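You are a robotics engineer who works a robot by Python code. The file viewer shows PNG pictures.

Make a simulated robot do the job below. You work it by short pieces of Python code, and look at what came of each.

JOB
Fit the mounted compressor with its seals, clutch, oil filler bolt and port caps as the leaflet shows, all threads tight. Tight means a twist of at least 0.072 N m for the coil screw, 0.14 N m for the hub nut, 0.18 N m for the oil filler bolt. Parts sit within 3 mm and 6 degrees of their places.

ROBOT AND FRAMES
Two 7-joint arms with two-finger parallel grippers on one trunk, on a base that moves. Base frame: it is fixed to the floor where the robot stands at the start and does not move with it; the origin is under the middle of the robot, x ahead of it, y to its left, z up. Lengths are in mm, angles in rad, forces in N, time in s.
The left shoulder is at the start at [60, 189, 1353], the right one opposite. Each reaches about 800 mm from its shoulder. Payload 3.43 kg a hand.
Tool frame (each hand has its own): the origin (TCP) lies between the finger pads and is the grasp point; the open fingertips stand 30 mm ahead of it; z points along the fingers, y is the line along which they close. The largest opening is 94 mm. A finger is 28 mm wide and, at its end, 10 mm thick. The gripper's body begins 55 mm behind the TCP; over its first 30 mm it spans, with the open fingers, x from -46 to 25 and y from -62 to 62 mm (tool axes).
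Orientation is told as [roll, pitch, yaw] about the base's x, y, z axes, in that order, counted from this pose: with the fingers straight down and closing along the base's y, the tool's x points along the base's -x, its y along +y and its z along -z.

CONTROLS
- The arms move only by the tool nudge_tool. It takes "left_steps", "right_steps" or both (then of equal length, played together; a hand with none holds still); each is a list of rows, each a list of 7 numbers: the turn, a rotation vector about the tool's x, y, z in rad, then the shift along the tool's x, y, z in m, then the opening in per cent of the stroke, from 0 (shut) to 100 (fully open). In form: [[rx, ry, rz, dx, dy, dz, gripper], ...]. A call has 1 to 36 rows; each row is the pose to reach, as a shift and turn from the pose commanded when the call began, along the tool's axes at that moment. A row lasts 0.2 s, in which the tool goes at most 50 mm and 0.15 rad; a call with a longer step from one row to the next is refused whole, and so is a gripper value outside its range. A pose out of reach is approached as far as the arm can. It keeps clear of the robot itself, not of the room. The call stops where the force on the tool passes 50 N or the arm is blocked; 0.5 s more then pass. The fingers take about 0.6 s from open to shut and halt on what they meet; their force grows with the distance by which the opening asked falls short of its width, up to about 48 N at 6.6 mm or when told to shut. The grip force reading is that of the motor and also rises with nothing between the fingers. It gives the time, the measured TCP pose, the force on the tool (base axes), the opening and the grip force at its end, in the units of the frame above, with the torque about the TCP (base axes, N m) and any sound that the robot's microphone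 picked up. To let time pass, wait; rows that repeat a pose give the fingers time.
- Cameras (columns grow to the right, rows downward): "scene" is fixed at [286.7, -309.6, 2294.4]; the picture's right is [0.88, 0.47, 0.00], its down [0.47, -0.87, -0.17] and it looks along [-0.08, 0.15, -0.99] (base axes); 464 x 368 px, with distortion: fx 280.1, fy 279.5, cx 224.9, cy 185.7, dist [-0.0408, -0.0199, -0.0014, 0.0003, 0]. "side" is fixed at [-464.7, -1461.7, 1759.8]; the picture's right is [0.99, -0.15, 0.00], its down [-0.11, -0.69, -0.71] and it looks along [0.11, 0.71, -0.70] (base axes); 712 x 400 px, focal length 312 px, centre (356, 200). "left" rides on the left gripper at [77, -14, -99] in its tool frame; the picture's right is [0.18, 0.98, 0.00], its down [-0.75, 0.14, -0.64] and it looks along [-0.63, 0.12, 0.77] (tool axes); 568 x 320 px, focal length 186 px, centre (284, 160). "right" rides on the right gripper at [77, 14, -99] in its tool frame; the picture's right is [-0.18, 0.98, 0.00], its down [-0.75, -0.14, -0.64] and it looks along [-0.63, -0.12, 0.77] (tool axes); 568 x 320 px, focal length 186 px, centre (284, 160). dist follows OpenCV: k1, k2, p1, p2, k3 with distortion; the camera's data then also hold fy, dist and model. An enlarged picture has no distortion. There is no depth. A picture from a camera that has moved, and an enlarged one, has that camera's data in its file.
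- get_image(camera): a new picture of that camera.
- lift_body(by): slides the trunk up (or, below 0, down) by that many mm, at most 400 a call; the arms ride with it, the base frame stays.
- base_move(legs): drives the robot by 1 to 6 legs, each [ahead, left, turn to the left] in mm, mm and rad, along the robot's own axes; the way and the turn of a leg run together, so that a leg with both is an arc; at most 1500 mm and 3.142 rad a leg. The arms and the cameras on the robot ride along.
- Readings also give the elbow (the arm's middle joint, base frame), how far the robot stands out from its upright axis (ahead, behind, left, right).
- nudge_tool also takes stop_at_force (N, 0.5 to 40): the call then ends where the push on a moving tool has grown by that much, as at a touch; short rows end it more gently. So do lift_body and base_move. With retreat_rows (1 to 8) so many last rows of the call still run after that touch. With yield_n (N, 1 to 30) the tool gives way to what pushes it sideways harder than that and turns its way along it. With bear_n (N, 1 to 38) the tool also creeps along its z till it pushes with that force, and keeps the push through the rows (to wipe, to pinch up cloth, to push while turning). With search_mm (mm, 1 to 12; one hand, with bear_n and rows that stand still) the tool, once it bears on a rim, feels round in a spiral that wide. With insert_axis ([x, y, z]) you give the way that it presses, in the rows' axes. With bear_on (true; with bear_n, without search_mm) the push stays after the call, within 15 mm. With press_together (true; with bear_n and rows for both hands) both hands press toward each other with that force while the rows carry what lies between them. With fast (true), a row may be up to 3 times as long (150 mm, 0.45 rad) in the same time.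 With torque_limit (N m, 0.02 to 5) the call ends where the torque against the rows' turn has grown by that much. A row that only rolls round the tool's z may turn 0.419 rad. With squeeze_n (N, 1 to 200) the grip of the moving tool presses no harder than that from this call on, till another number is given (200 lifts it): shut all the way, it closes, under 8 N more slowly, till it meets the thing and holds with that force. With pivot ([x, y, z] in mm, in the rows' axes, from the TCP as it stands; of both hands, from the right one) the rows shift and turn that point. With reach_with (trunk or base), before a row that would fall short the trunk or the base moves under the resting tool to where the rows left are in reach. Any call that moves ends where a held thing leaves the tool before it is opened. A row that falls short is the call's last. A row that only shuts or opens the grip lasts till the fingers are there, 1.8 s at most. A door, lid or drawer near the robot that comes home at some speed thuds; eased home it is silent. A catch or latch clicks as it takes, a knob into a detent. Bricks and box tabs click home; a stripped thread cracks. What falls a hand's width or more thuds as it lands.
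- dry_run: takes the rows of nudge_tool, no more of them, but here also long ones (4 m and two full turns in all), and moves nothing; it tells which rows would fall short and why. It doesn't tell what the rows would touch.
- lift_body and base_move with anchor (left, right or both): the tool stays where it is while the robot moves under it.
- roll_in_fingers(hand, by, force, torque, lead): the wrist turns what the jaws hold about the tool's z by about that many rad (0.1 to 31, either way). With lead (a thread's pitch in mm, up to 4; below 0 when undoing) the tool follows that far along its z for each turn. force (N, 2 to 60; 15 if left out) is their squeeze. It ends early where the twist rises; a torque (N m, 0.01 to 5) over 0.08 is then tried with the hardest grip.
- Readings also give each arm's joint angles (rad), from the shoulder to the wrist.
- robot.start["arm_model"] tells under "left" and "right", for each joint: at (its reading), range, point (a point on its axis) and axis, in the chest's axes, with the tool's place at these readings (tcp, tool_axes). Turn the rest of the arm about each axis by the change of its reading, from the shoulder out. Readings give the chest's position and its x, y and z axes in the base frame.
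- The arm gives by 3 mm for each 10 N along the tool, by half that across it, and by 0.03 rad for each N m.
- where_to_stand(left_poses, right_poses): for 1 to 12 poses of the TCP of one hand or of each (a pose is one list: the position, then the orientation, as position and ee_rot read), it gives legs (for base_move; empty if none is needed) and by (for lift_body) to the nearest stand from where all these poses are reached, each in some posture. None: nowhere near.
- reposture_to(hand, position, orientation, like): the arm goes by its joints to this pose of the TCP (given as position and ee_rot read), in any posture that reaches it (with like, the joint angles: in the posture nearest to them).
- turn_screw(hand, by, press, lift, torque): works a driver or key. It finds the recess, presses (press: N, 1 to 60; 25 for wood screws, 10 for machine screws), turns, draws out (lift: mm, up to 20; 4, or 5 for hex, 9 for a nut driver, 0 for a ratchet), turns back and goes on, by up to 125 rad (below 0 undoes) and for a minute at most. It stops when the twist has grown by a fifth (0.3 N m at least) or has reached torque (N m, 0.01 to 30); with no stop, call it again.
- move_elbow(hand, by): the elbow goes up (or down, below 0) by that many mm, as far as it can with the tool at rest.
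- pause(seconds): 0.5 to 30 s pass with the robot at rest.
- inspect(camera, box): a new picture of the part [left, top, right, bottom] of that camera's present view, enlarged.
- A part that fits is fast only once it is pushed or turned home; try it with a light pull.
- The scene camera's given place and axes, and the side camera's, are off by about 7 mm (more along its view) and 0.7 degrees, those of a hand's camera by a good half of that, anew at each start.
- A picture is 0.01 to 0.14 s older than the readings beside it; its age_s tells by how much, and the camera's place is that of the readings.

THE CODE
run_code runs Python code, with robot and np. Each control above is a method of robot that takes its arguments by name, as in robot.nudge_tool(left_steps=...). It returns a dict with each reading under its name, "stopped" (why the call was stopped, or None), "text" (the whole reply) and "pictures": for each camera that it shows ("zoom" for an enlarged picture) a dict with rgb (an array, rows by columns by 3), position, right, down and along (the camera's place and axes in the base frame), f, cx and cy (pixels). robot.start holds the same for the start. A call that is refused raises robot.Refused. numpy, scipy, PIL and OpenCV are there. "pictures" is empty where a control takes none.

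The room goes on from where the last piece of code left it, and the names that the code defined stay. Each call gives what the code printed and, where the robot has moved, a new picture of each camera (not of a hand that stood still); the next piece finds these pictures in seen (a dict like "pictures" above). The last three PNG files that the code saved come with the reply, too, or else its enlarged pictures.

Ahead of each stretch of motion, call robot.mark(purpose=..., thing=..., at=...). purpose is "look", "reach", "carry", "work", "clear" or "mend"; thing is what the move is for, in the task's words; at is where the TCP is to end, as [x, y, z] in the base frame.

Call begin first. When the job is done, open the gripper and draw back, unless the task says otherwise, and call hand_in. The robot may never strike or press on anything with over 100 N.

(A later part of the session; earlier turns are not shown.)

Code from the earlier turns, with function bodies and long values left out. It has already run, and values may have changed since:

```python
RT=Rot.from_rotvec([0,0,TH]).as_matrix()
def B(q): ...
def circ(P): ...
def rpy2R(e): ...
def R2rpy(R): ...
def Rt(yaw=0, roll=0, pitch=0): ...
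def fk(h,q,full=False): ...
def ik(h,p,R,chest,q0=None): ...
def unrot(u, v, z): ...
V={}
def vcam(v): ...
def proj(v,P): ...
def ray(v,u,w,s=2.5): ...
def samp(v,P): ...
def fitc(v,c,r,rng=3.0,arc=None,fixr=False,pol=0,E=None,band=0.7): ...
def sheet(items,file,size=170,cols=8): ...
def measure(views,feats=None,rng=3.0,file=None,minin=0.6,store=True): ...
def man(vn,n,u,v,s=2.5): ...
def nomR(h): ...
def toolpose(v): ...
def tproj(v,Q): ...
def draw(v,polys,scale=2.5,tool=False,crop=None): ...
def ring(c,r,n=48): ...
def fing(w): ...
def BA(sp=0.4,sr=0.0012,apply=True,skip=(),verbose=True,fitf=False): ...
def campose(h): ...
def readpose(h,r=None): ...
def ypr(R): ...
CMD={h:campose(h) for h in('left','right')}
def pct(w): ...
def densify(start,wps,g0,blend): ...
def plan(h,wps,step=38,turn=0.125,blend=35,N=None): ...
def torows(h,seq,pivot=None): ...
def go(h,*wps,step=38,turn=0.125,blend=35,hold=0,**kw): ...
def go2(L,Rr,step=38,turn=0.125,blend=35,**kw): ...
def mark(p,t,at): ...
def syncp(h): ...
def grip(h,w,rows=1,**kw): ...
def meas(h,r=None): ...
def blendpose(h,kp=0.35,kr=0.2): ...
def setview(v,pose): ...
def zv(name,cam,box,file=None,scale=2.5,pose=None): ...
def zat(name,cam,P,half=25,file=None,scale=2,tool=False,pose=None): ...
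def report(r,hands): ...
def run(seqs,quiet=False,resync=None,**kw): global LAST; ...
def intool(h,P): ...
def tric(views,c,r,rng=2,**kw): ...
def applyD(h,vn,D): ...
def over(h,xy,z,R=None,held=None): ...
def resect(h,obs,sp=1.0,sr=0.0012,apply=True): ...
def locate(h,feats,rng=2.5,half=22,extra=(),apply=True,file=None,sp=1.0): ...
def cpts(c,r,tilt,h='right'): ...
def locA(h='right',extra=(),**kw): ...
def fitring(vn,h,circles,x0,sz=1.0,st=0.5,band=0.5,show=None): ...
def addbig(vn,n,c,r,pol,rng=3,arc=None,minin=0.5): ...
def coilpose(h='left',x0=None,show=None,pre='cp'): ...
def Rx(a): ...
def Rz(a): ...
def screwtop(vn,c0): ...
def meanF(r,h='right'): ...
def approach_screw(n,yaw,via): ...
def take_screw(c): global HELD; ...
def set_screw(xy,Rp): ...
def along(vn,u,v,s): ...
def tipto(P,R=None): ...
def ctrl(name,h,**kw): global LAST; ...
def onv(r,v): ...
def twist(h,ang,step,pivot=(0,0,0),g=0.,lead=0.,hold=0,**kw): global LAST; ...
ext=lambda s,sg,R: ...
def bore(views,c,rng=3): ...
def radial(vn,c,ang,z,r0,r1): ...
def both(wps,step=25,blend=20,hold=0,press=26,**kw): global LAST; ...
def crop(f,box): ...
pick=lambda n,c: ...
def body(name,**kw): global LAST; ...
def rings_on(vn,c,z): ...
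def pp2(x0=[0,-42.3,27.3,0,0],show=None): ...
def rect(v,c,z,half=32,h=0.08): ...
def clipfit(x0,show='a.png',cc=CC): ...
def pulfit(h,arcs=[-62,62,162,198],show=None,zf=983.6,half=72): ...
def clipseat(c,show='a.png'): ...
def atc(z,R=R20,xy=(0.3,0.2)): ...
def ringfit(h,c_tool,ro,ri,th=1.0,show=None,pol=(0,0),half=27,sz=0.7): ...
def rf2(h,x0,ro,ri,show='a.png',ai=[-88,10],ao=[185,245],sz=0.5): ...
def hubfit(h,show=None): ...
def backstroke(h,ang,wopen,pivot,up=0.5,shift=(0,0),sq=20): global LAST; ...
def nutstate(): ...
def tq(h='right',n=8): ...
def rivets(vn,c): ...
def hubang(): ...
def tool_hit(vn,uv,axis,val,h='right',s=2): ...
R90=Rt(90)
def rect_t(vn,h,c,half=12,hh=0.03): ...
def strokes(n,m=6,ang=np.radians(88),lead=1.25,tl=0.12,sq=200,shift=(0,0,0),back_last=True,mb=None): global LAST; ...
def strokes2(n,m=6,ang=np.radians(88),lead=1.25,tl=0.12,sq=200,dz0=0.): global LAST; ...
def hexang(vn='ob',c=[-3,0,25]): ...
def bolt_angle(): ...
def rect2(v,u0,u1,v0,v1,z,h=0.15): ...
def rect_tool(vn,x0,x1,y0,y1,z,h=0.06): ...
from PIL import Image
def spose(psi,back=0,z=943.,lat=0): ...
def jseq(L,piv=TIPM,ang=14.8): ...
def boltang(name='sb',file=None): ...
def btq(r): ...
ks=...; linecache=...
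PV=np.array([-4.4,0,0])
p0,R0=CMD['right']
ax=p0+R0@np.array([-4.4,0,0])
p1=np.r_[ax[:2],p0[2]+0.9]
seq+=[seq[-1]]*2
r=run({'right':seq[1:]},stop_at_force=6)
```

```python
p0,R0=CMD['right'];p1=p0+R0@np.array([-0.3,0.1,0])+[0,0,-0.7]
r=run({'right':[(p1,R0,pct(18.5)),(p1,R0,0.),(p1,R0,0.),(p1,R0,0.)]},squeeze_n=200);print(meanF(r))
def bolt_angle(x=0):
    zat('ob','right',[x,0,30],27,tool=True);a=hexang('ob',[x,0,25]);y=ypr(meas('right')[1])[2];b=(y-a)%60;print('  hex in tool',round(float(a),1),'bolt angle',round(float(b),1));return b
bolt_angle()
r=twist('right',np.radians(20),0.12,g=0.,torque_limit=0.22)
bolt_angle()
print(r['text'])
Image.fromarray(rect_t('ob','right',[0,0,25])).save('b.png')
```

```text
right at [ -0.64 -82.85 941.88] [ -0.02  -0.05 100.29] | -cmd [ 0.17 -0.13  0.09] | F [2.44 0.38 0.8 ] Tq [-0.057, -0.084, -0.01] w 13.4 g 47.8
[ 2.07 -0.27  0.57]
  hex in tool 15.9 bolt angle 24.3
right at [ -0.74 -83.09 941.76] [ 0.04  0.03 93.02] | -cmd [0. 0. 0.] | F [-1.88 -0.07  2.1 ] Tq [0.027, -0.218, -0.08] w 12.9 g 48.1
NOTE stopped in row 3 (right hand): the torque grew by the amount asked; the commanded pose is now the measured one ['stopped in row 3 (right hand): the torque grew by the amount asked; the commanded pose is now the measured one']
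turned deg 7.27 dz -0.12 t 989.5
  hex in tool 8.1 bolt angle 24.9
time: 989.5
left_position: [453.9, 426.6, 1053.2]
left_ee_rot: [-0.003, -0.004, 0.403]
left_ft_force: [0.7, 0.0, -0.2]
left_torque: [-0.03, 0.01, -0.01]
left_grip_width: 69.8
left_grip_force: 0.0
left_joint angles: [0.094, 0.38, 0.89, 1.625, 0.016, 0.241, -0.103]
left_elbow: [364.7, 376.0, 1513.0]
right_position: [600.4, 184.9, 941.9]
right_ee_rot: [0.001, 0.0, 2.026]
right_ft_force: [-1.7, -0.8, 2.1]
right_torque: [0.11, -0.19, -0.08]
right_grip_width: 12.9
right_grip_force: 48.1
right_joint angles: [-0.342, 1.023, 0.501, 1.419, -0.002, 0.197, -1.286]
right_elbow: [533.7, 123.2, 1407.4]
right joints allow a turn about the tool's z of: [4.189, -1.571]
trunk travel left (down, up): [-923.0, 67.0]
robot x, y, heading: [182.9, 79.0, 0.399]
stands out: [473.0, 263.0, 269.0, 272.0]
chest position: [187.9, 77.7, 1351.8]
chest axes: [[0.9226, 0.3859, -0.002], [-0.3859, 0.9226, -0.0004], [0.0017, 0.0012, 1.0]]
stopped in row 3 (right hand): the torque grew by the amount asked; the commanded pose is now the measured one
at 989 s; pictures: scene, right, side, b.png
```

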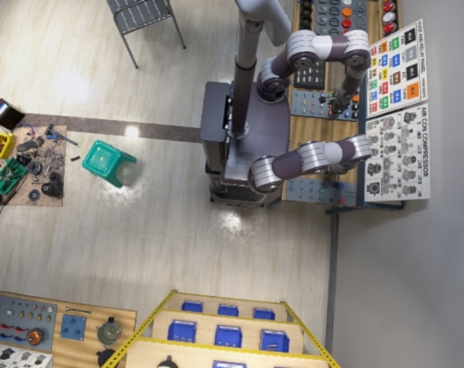

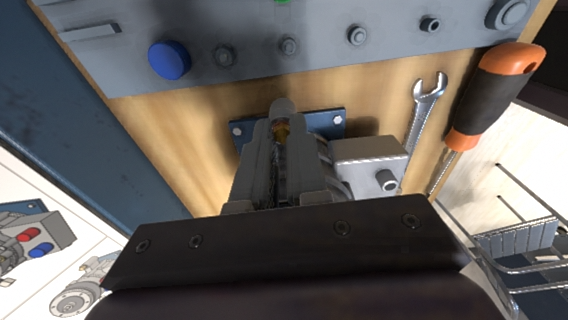

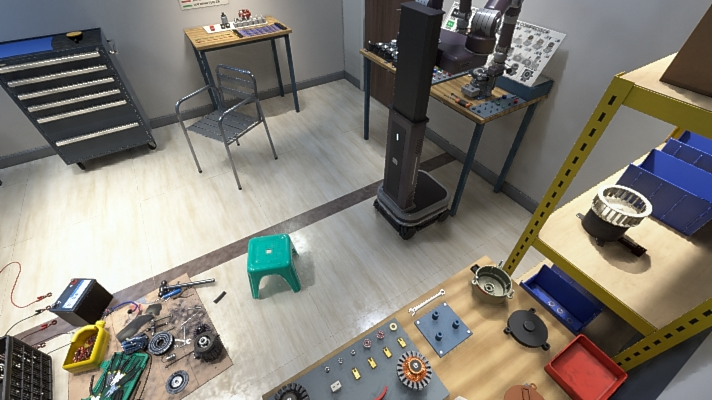

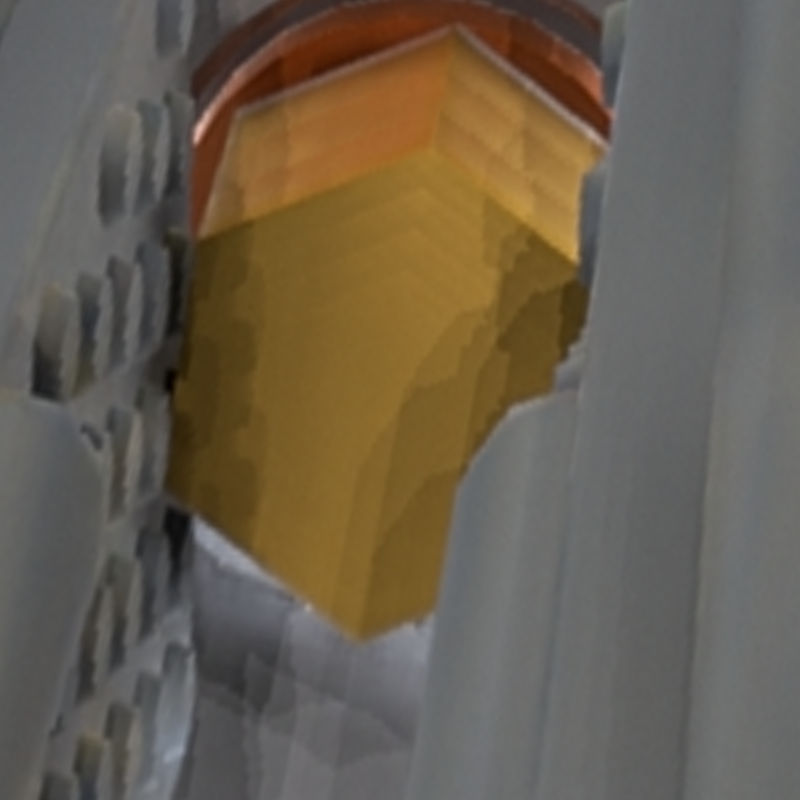

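```python
for k in range(3):
    r=twist('right',np.radians(5),0.045,g=0.,squeeze_n=28)
bolt_angle()
```

```text
right at [ -1.39 -82.77 942.64] [ 0.02  0.23 88.29] | -cmd [0. 0. 0.] | F [-0.46  0.2   1.  ] Tq [-0.009, -0.072, 0.09] w 13.3 g 31.0
turned deg 4.73 dz 0.88 t 990.1
right at [ -1.37 -82.78 941.88] [ 0.14  0.2  83.21] | -cmd [0. 0. 0.] | F [-0.05 -1.39  0.1 ] Tq [-0.001, -0.054, 0.05] w 13.7 g 29.3
turned deg 5.08 dz -0.76 t 990.9
right at [ -0.56 -82.5  942.19] [ 0.09  0.33 78.4 ] | -cmd [0. 0. 0.] | F [-0.48 -1.64  0.4 ] Tq [-0.063, 0.005, 0.12] w 13.7 g 29.0
turned deg 4.81 dz 0.31 t 991.6
  hex in tool -6.0 bolt angle 24.4
at 992 s; pictures: scene, right, side, 1996_zoom.png
```

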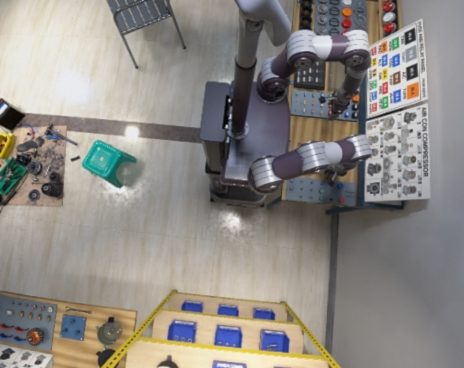

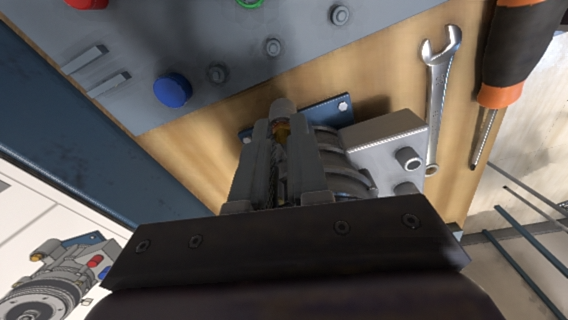

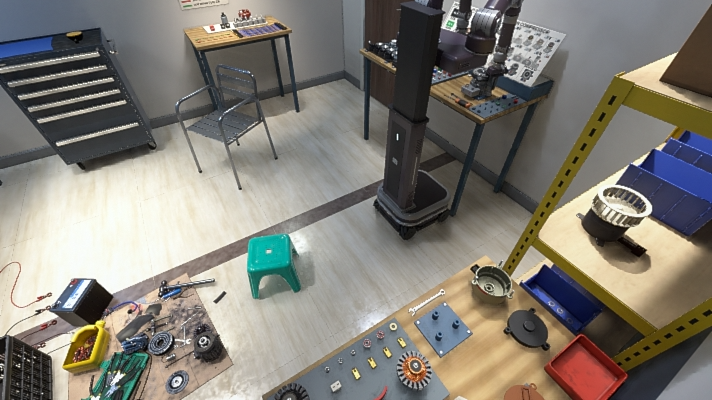

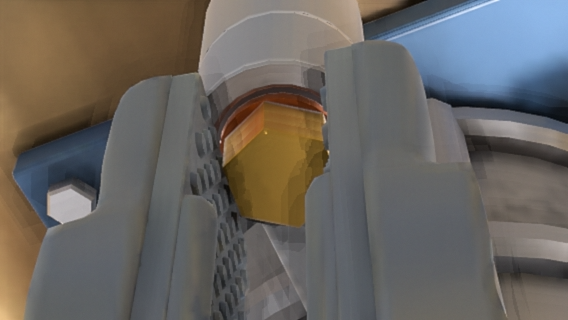

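```python
p0,R0=CMD['right'];ex=R0[:,0]
zat('ob','right',[0,0,30],27,tool=True);i0=rect_t('ob','right',[0,0,25])
r=run({'right':[(p0,R0,0.)]+[(p0+ex*d,R0,0.) for d in [1.2,2.4,3.6,4.5,4.5,4.5,4.5]]},squeeze_n=200)
print('mean F tool',meanF(r)@R0,'last',(RT.T@np.array(r['right_ft_force']))@R0)
zat('ob','right',[0,0,30],27,tool=True);i1=rect_t('ob','right',[0,0,25])
Image.fromarray(np.hstack([i0,i1])).save('b.png')
```

```text
right at [ -1.27 -82.56 942.47] [ 0.21 -0.39 78.04] | -cmd [0.19 4.35 0.26] | F [ 0.17 10.14 -1.  ] Tq [0.24, 0.105, 0.0] w 13.6 g 47.7
mean F tool [-9.44  2.67  0.06] last [-9.97  1.87  0.94]
at 993 s; pictures: scene, side, b.png
```

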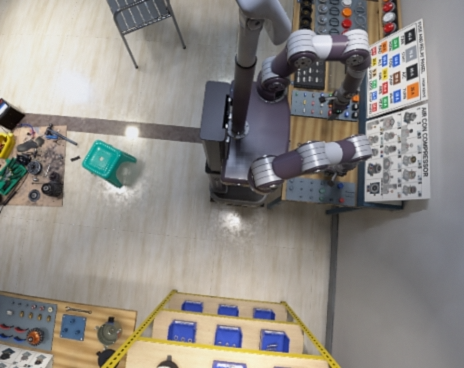

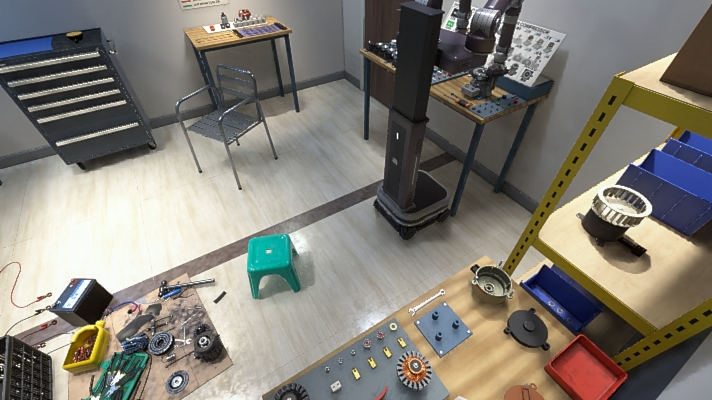

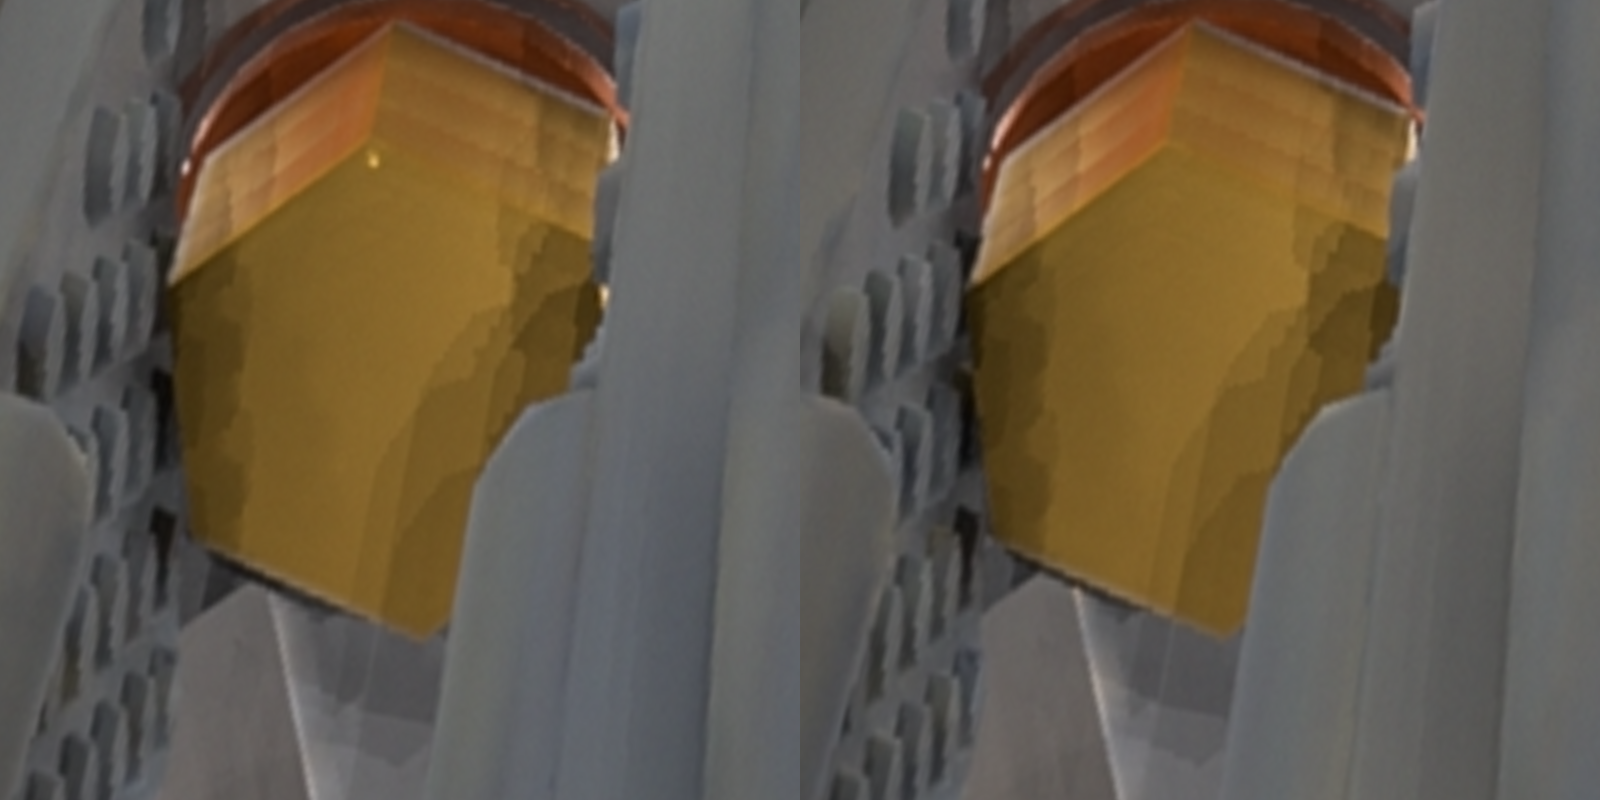

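```python
ims=[i1]
for ds in ([6,7.5,9,9,9,9],[10.5,12,13,13,13,13]):
    r=run({'right':[(p0+ex*d,R0,0.) for d in ds]})
    Fm=meanF(r)@R0;print('mean F tool',Fm,'last',(RT.T@np.array(r['right_ft_force']))@R0)
    zat('ob','right',[0,0,30],27,tool=True);ims.append(rect_t('ob','right',[0,0,25]))
    if -Fm[0]<15: break
Image.fromarray(np.hstack([a[:,130:680] for a in ims])).save('b.png')
```

```text
right at [ -1.89 -82.74 941.73] [-0.04 -0.88 78.08] | -cmd [ 0.48  8.58 -0.51] | F [ 0.08 21.69  0.6 ] Tq [0.571, 0.04, 0.01] w 13.6 g 47.6
mean F tool [-21.36   3.95  -0.27] last [-21.26   4.28  -0.72]
right at [ -1.5  -87.98 942.02] [ 0.01 -1.05 78.09] | -cmd [ 1.67  7.26 -0.24] | F [-0.99 26.6  -0.1 ] Tq [0.676, 0.006, 0.05] w 13.6 g 48.0
mean F tool [-25.41   5.46   0.18] last [-25.86   6.31  -0.04]
at 996 s; pictures: scene, right, side, b.png
```

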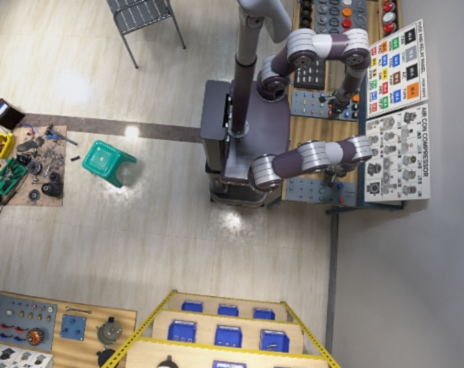

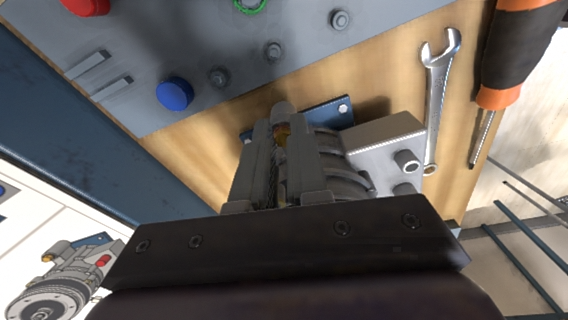

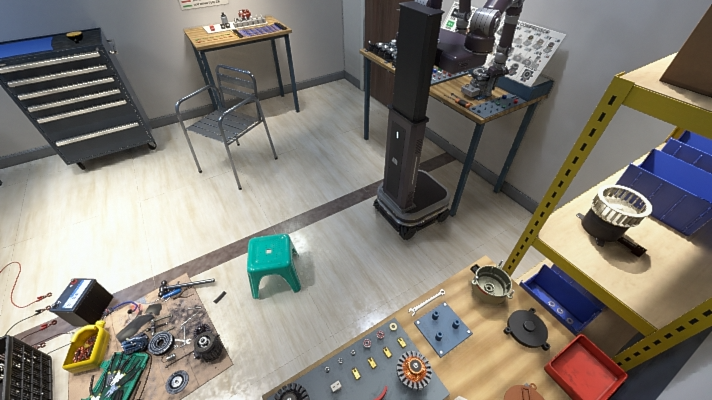

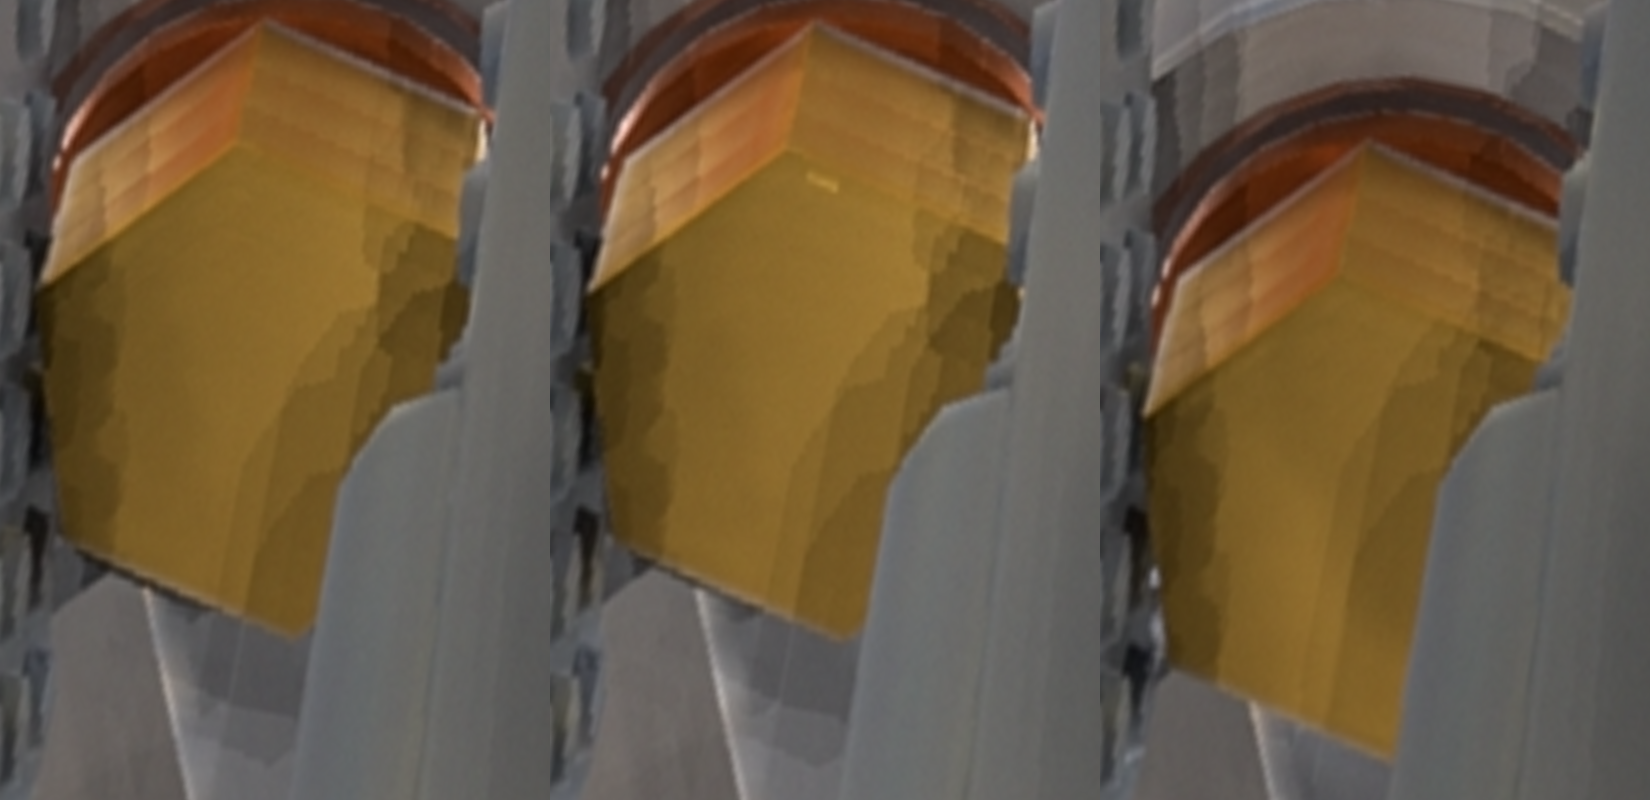

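```python
pc=CMD['right'][0].copy()
r=run({'right':[(pc-ex*d,R0,0.) for d in [3,6,7.5,7.5,7.5]]});print(meanF(r)@R0)
print([k for k in V.keys() if not k.startswith('_')])
import os
print([f for f in os.listdir('.') if not f[0].isdigit()][:80])
```

```text
right at [ -1.68 -87.48 942.07] [ 0.05 -0.15 77.96] | -cmd [-0.01  0.41 -0.15] | F [0.44 2.31 1.5 ] Tq [0.151, 0.099, -0.06] w 13.6 g 48.0
[-3.37  0.58 -1.86]
['R1a', 'R1b', 'L1a', 'R1c', 'L1b', 'L1c', 'L1d', 'R1d', 'S0a', 'S0b', 'D0', 'L0a', 'L0b', 'R0a', 'L0c', 'R0b', 'Rf1', 'Rf2', 'Lf1', 'Lf2', 'R2a', 'R2b', 'R2c', 'R2d', 'R2e', 't', 'R3a', 'R3b', 'R4a', 'R4b', 'L2a', 'R5', 'R6', 'L6', 'R7', 'R8a', 'R8b', 'R8c', 'R9', 'R10', 'R12', 'R13', 'L13', 'L14a', 'R14a', 'L14b', 'L14c', 'R14b', 'R14c', 'R14d', 'cp1', 'cp2', 'L15a', 'L15b', 'R15', 'L16', 'R16', 'R16b', 'L17a', 'R18a', 'R18b', 'R19', 'D19', 'S19', 'R20', 'D20', 'R21', 'R22', 'sc', 'sc2', 'R23', 'R24', 'L25', 'L26', 'R27', 'D27', 'L27', 'R28', 'L28', 'L29', 'R29', 'R30', 'L30', 'R31', 'D31', 'L32', 'R32', 'L33', 'R33', 'L33b', 'R33b', 'D34', 'L35', 'R35', 'D36', 'D36b', 'S36', 'S37', 'D38', 'S38', 'L39', 'pp', 'st', 'nose', 'clipL', 'clipS', 'lf1', 'lf2', 'clipR', 'clipR2', 'cc', 's2', 'rg', 'hubR', 'hubL', 'hubL2', 'hubL3', 'hv', 'hh', 'nut', 'sideL', 'P1', 'rail', 'full', 'boss', 'ob', 'sp1', 'sp2', 'sp3', 'sc0', 'sp4', 'sp5', 'sp6', 'sb', 'sp7']
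['leaf2.png', 'a1.png', 'now.json', '.link', 'leaf.png', '.new', 'a.png', '.mark', 'c.png', 'right_now.png', '.shown', 'a0.png', 'scene_now.png', 'printed.txt', 'pics', 'left_now.png', 'b.png']
at 997 s; pictures: scene, side
```

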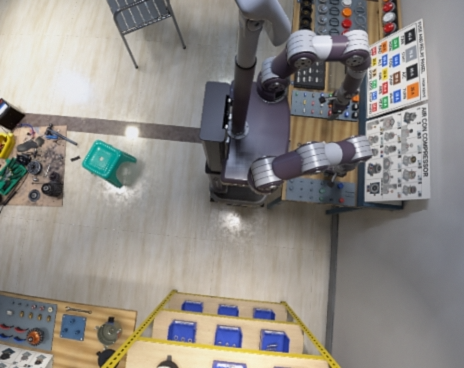

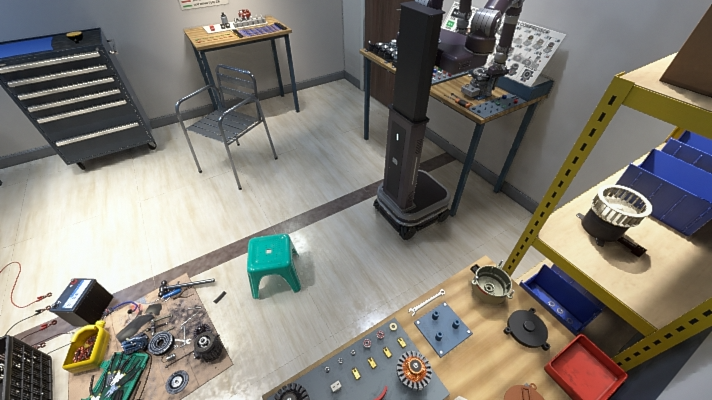

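```python
for a,b in [('leaf.png','a.png'),('leaf2.png','b.png')]:
    im=Image.open(a);print(im.size);im.save(b)
z=robot.inspect(camera='scene',box=[362,105,440,205])['pictures']['zoom']['rgb'];print(z.shape)
Image.fromarray(np.rot90(z).copy()).resize((z.shape[0]*3,z.shape[1]*3),Image.LANCZOS).save('c.png')
```

```text
(748, 928)
(1136, 640)
(374, 464, 3)
at 997 s; pictures: a.png, b.png, c.png
```

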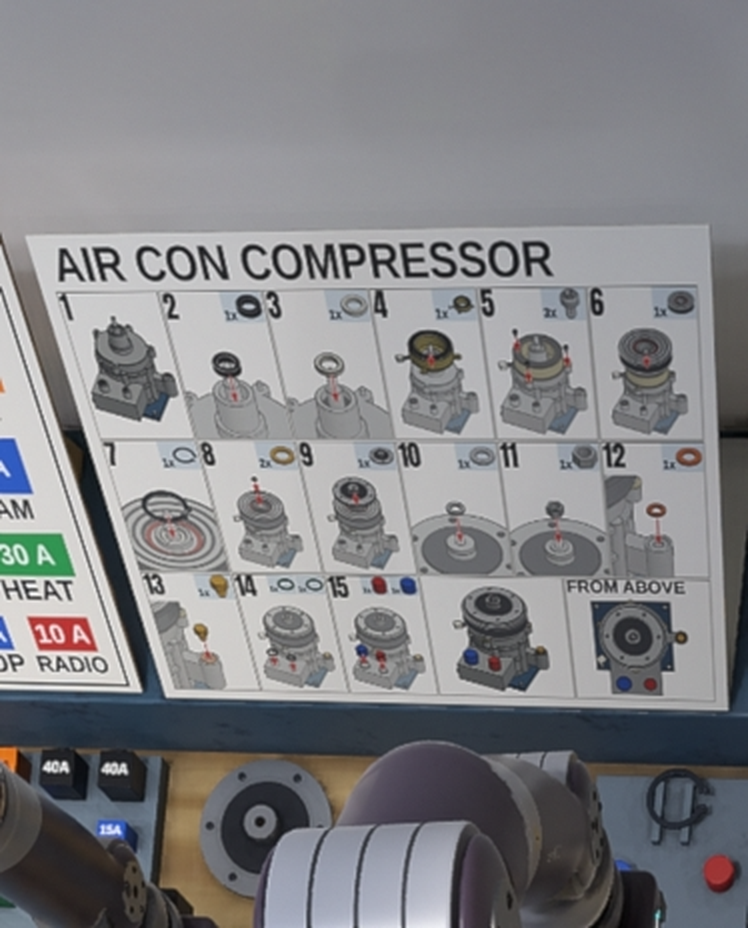

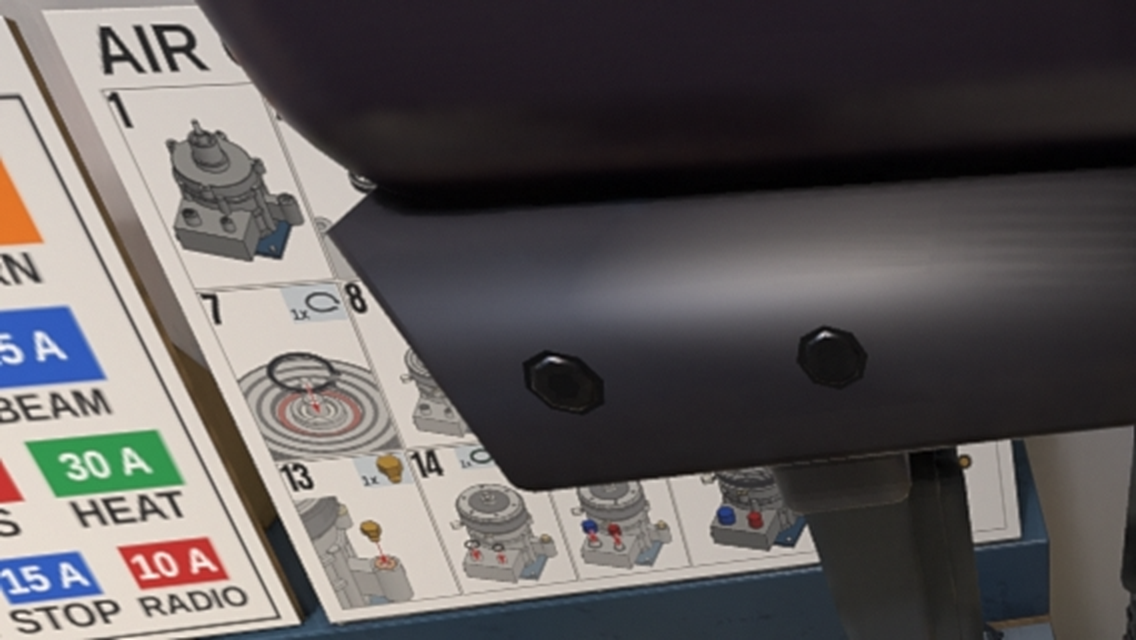

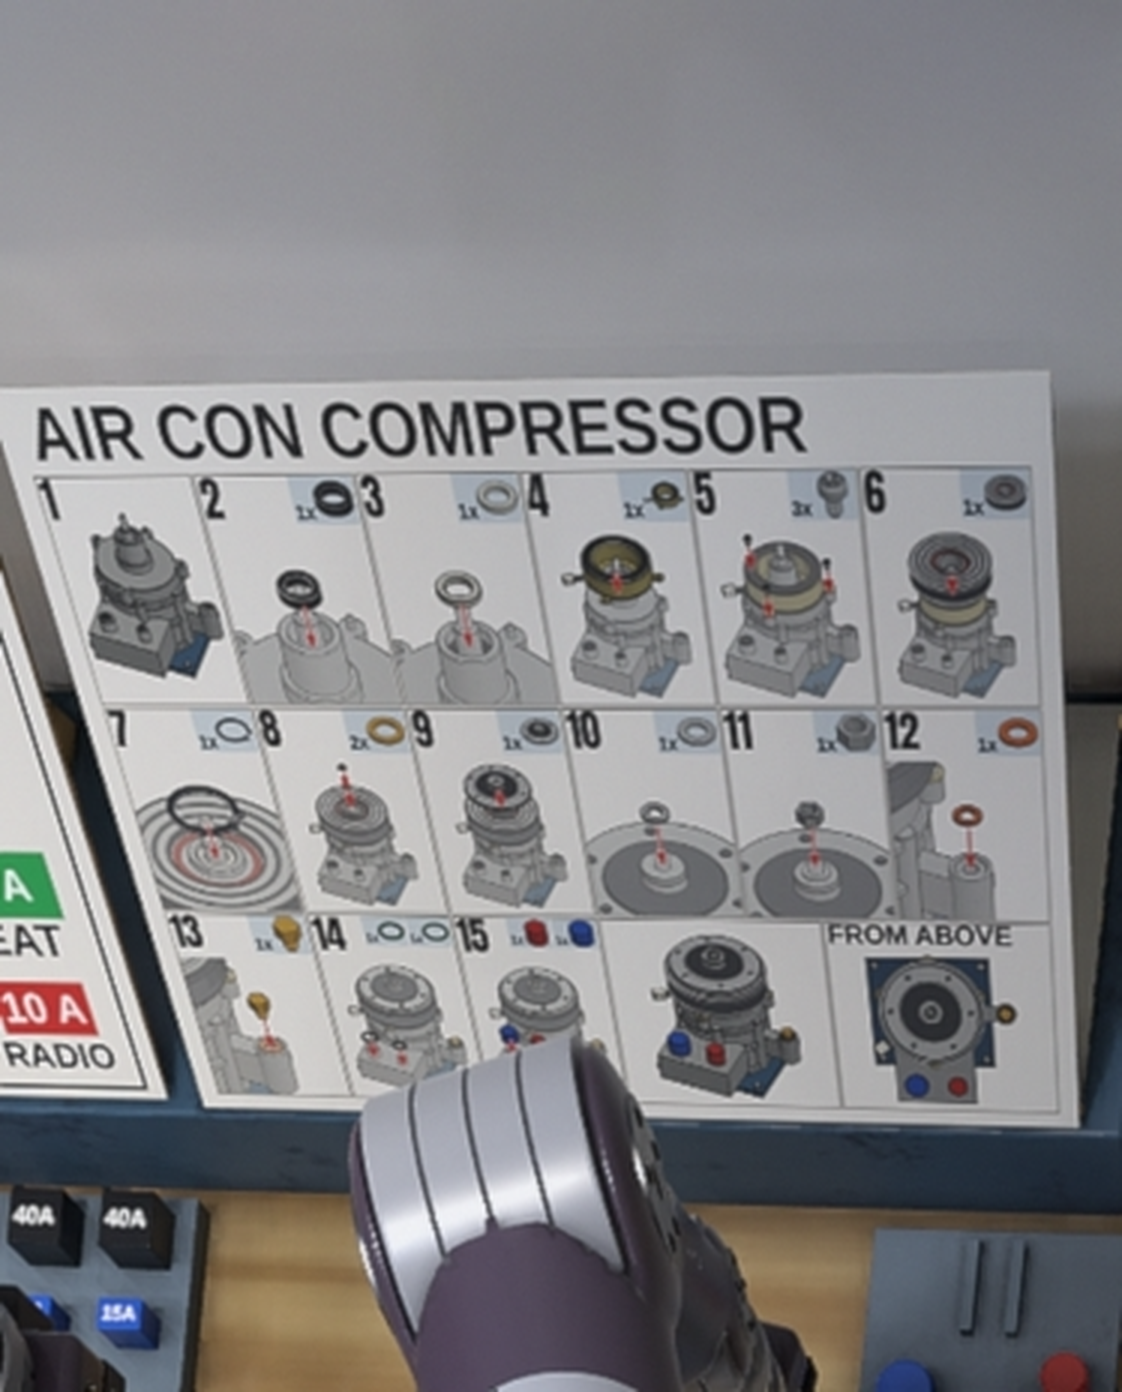

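```python
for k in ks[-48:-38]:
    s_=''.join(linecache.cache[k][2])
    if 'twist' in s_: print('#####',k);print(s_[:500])
PV=np.array([-3.9,0,0])
def tb_(r):
    F=RT.T@np.array(r['right_ft_force']);d=CMD['right'][1]@PV;return round(r['right_torque'][2]-(d[0]*F[1]-d[1]*F[0])/1000,3)
bolt_angle(-3.9)
for k in range(3):
    r=twist('right',np.radians(5),0.03,pivot=PV,g=0.);print('tb',tb_(r))
    bolt_angle(-3.9)
```

```text
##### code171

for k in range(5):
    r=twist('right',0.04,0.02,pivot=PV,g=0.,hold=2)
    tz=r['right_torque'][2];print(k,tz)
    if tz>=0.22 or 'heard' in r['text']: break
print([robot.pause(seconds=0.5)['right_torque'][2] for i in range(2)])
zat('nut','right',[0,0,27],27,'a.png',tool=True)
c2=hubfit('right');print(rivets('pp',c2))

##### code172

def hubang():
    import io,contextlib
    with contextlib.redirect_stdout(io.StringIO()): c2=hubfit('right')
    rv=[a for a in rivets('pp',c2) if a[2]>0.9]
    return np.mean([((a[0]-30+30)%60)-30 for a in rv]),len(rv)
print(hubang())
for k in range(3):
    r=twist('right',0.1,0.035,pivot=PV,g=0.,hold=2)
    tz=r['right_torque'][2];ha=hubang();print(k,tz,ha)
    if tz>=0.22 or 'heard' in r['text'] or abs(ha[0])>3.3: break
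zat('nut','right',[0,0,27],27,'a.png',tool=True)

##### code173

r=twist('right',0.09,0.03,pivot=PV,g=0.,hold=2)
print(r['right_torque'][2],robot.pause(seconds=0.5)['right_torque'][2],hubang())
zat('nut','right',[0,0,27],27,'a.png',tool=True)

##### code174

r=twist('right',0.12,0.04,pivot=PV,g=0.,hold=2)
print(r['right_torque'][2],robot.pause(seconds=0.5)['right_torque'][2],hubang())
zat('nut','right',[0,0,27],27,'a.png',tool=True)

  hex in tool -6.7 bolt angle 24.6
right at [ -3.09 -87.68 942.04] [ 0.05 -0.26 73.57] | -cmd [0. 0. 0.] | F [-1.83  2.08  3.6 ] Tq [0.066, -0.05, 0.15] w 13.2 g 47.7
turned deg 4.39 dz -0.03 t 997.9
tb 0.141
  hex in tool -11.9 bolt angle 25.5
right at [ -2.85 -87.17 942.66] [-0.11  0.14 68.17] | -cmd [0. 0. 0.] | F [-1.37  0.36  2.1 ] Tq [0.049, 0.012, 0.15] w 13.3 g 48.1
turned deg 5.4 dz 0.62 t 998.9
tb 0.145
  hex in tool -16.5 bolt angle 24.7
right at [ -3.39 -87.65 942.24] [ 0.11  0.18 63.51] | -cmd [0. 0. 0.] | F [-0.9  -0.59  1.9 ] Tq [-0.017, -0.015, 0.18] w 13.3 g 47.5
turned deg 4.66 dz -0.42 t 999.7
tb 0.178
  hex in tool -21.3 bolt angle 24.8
at 1000 s; pictures: scene, right, side, 2028_zoom.png, 2036_zoom.png, 2044_zoom.png
```

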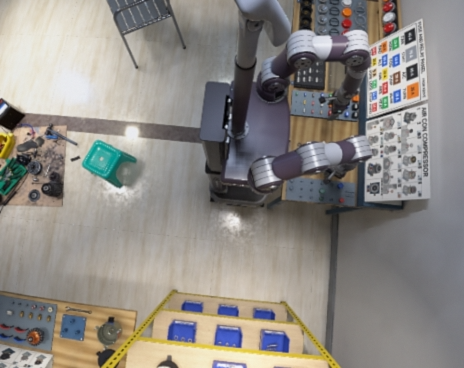

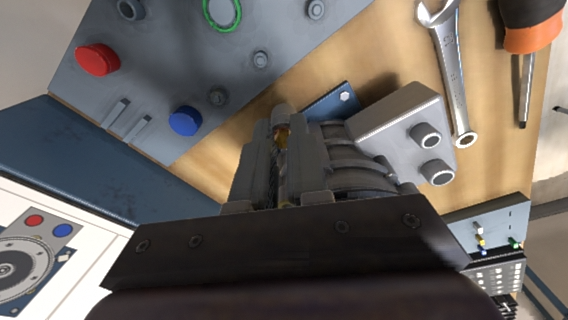

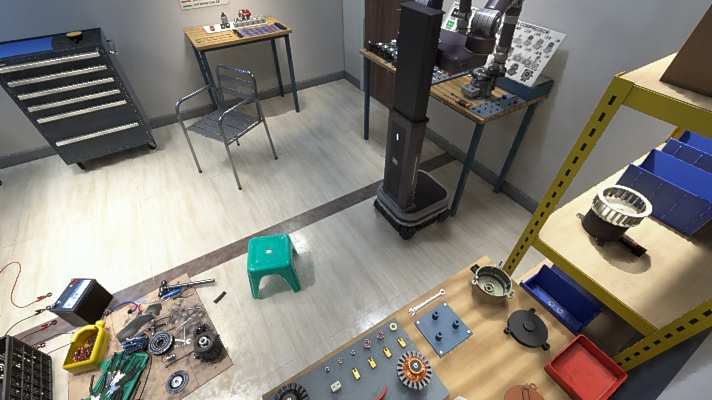

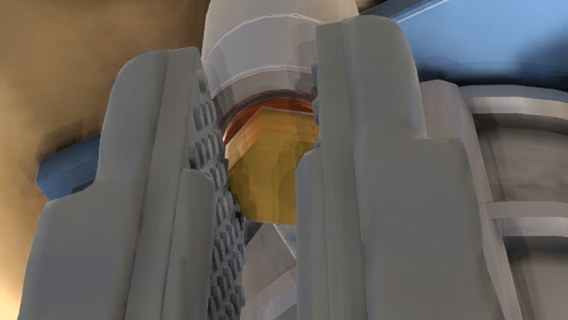

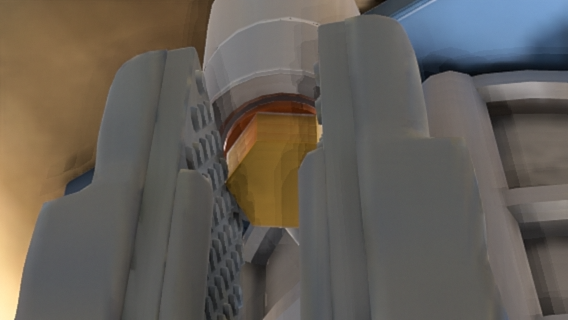

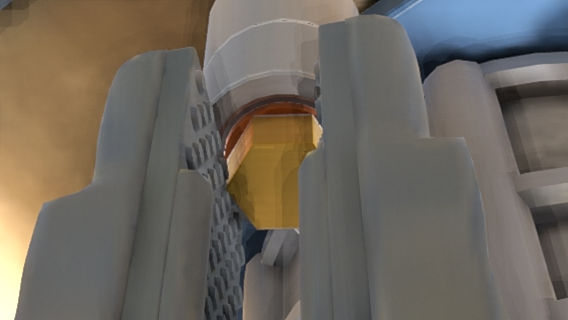

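```python
mark('clear','oil filler bolt',CMD['right'][0]+[0,-10,15])
grip('right',19,rows=2)
p0,R0=CMD['right'][0].copy(),CMD['right'][1].copy()
psp=np.array([-141.8,-49.5,880.6])
mark('mend','spanner, to tighten the oil filler bolt',psp)
r=go('right',(p0+[-1,-3,13],R0,pct(19)),([-35,-115,966],Rt(80),pct(24)),([-128,-85,958],R90,pct(27)),(psp+[0,-4,50],R90,pct(27)),(psp+[0,0,14],R90,pct(27)),step=32,blend=18)
zat('sp8','right',[-141,-75,855],45,'a.png')
Image.fromarray(rect2('sp8',-165,-116,-100,-30,855.2,0.06)).save('b.png')
```

```text
right at [ -3.95 -88.16 941.59] [ 0.17  0.31 62.83] | -cmd [-0.56 -0.51 -0.65] | F [-0.81  0.13 -0.3 ] Tq [0.032, -0.003, 0.01] w 19.6 g 0.0
right at [-141.51  -47.66  893.83] [-0.29  0.08 89.62] | -cmd [ 0.29  1.84 -0.77] | F [-0.75 -0.23 -0.5 ] Tq [-0.046, 0.02, 0.0] w 26.4 g 0.1
at 1003 s; pictures: scene, right, side, a.png, b.png
```

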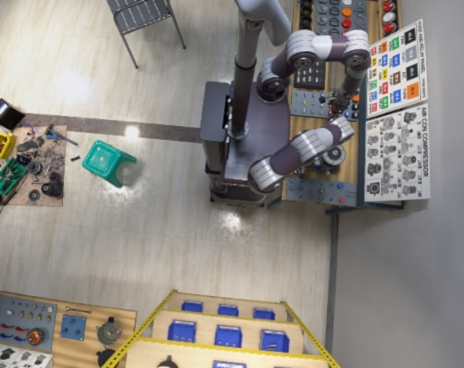

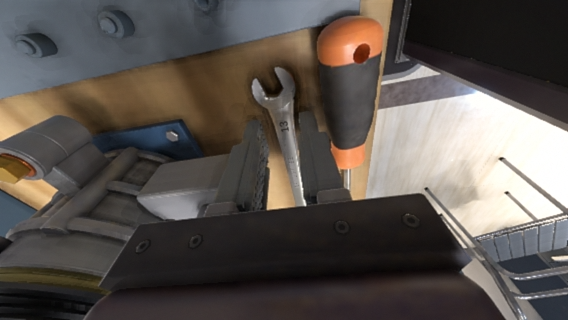

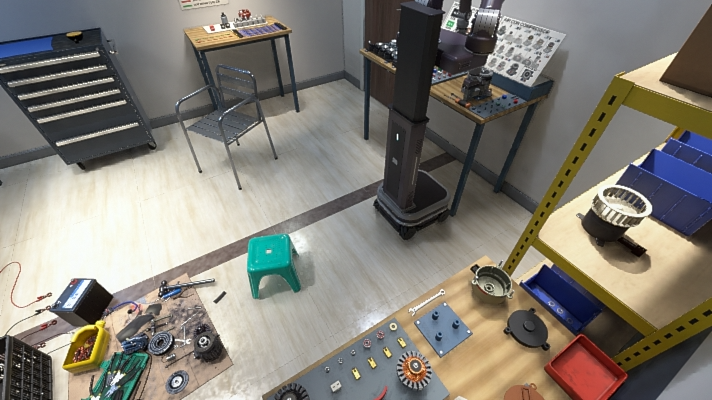

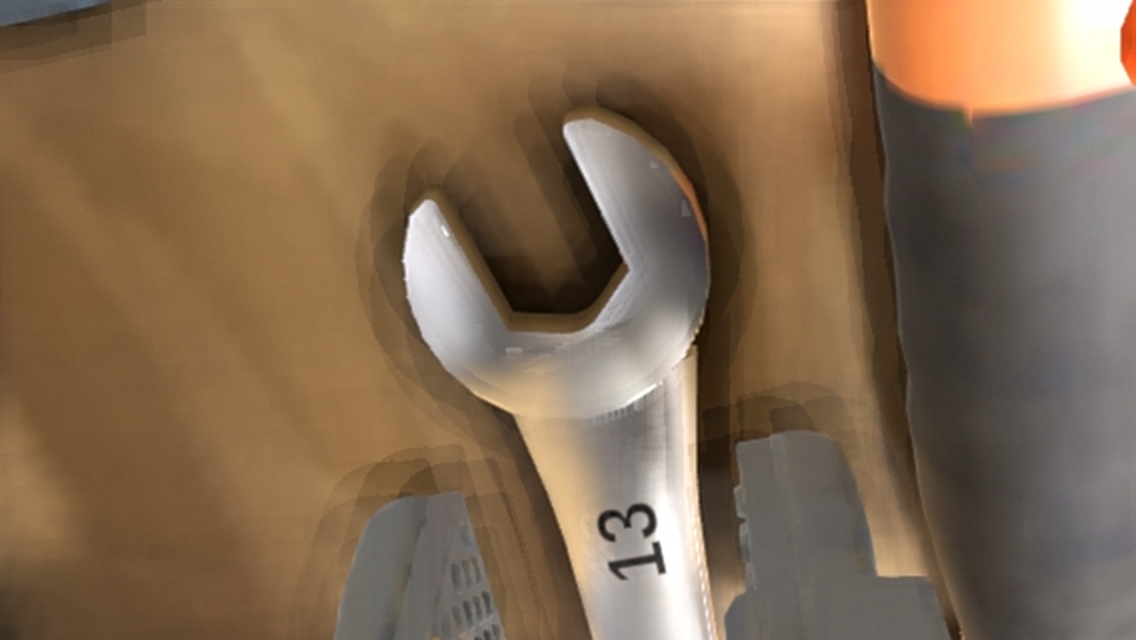

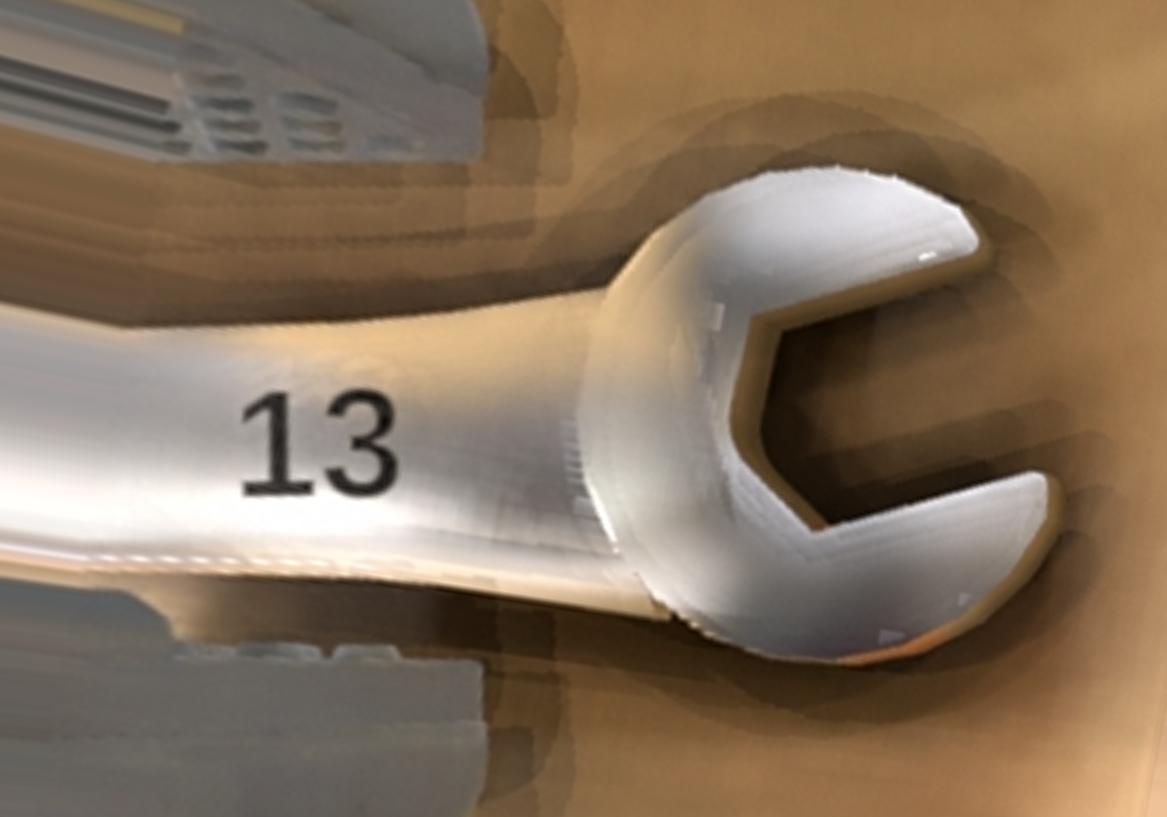

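```python
psp=np.array([-143.,-51.,880.9])
r=run({'right':[(psp+[0,0,d],R90,pct(27)) for d in [10,6.5,3.8,2.2,1.2,0.4,-0.4,-1.2,-2,-2.8]]},stop_at_force=3)
p1=CMD['right'][0]+[0,0,0.2];R1=CMD['right'][1];SPZ=p1.copy()
r=run({'right':[(p1,R1,0.)]*3},squeeze_n=200)
zat('sp3','right',[32,-2,26],40,'a.png',tool=True)
Image.fromarray(rect_tool('sp3',5,55,-24,24,25.2)).save('b.png')
```

```text
right at [-142.58  -49.53  880.1 ] [-0.31 -0.07 89.63] | -cmd [0.42 1.47 2.  ] | F [ 0.26  0.11 -0.3 ] Tq [0.013, 0.005, 0.03] w 26.4 g 0.1
NOTE stopped in row 9 (right hand): the force on the tool changed by as much as was asked; the commanded pose now lies on the row's line, as far along as the tool got ["stopped in row 9 (right hand): the force on the tool changed by as much as was asked; the commanded pose now lies on the row's line, as far along as the tool got"]
right at [-142.74  -48.34  880.6 ] [-0.24  0.06 89.59] | -cmd [-0.16  1.2   0.3 ] | F [-0.45 -0.03  0.  ] Tq [0.026, 0.011, -0.02] w 17.8 g 48.5
at 1006 s; pictures: scene, right, side, a.png, b.png
```

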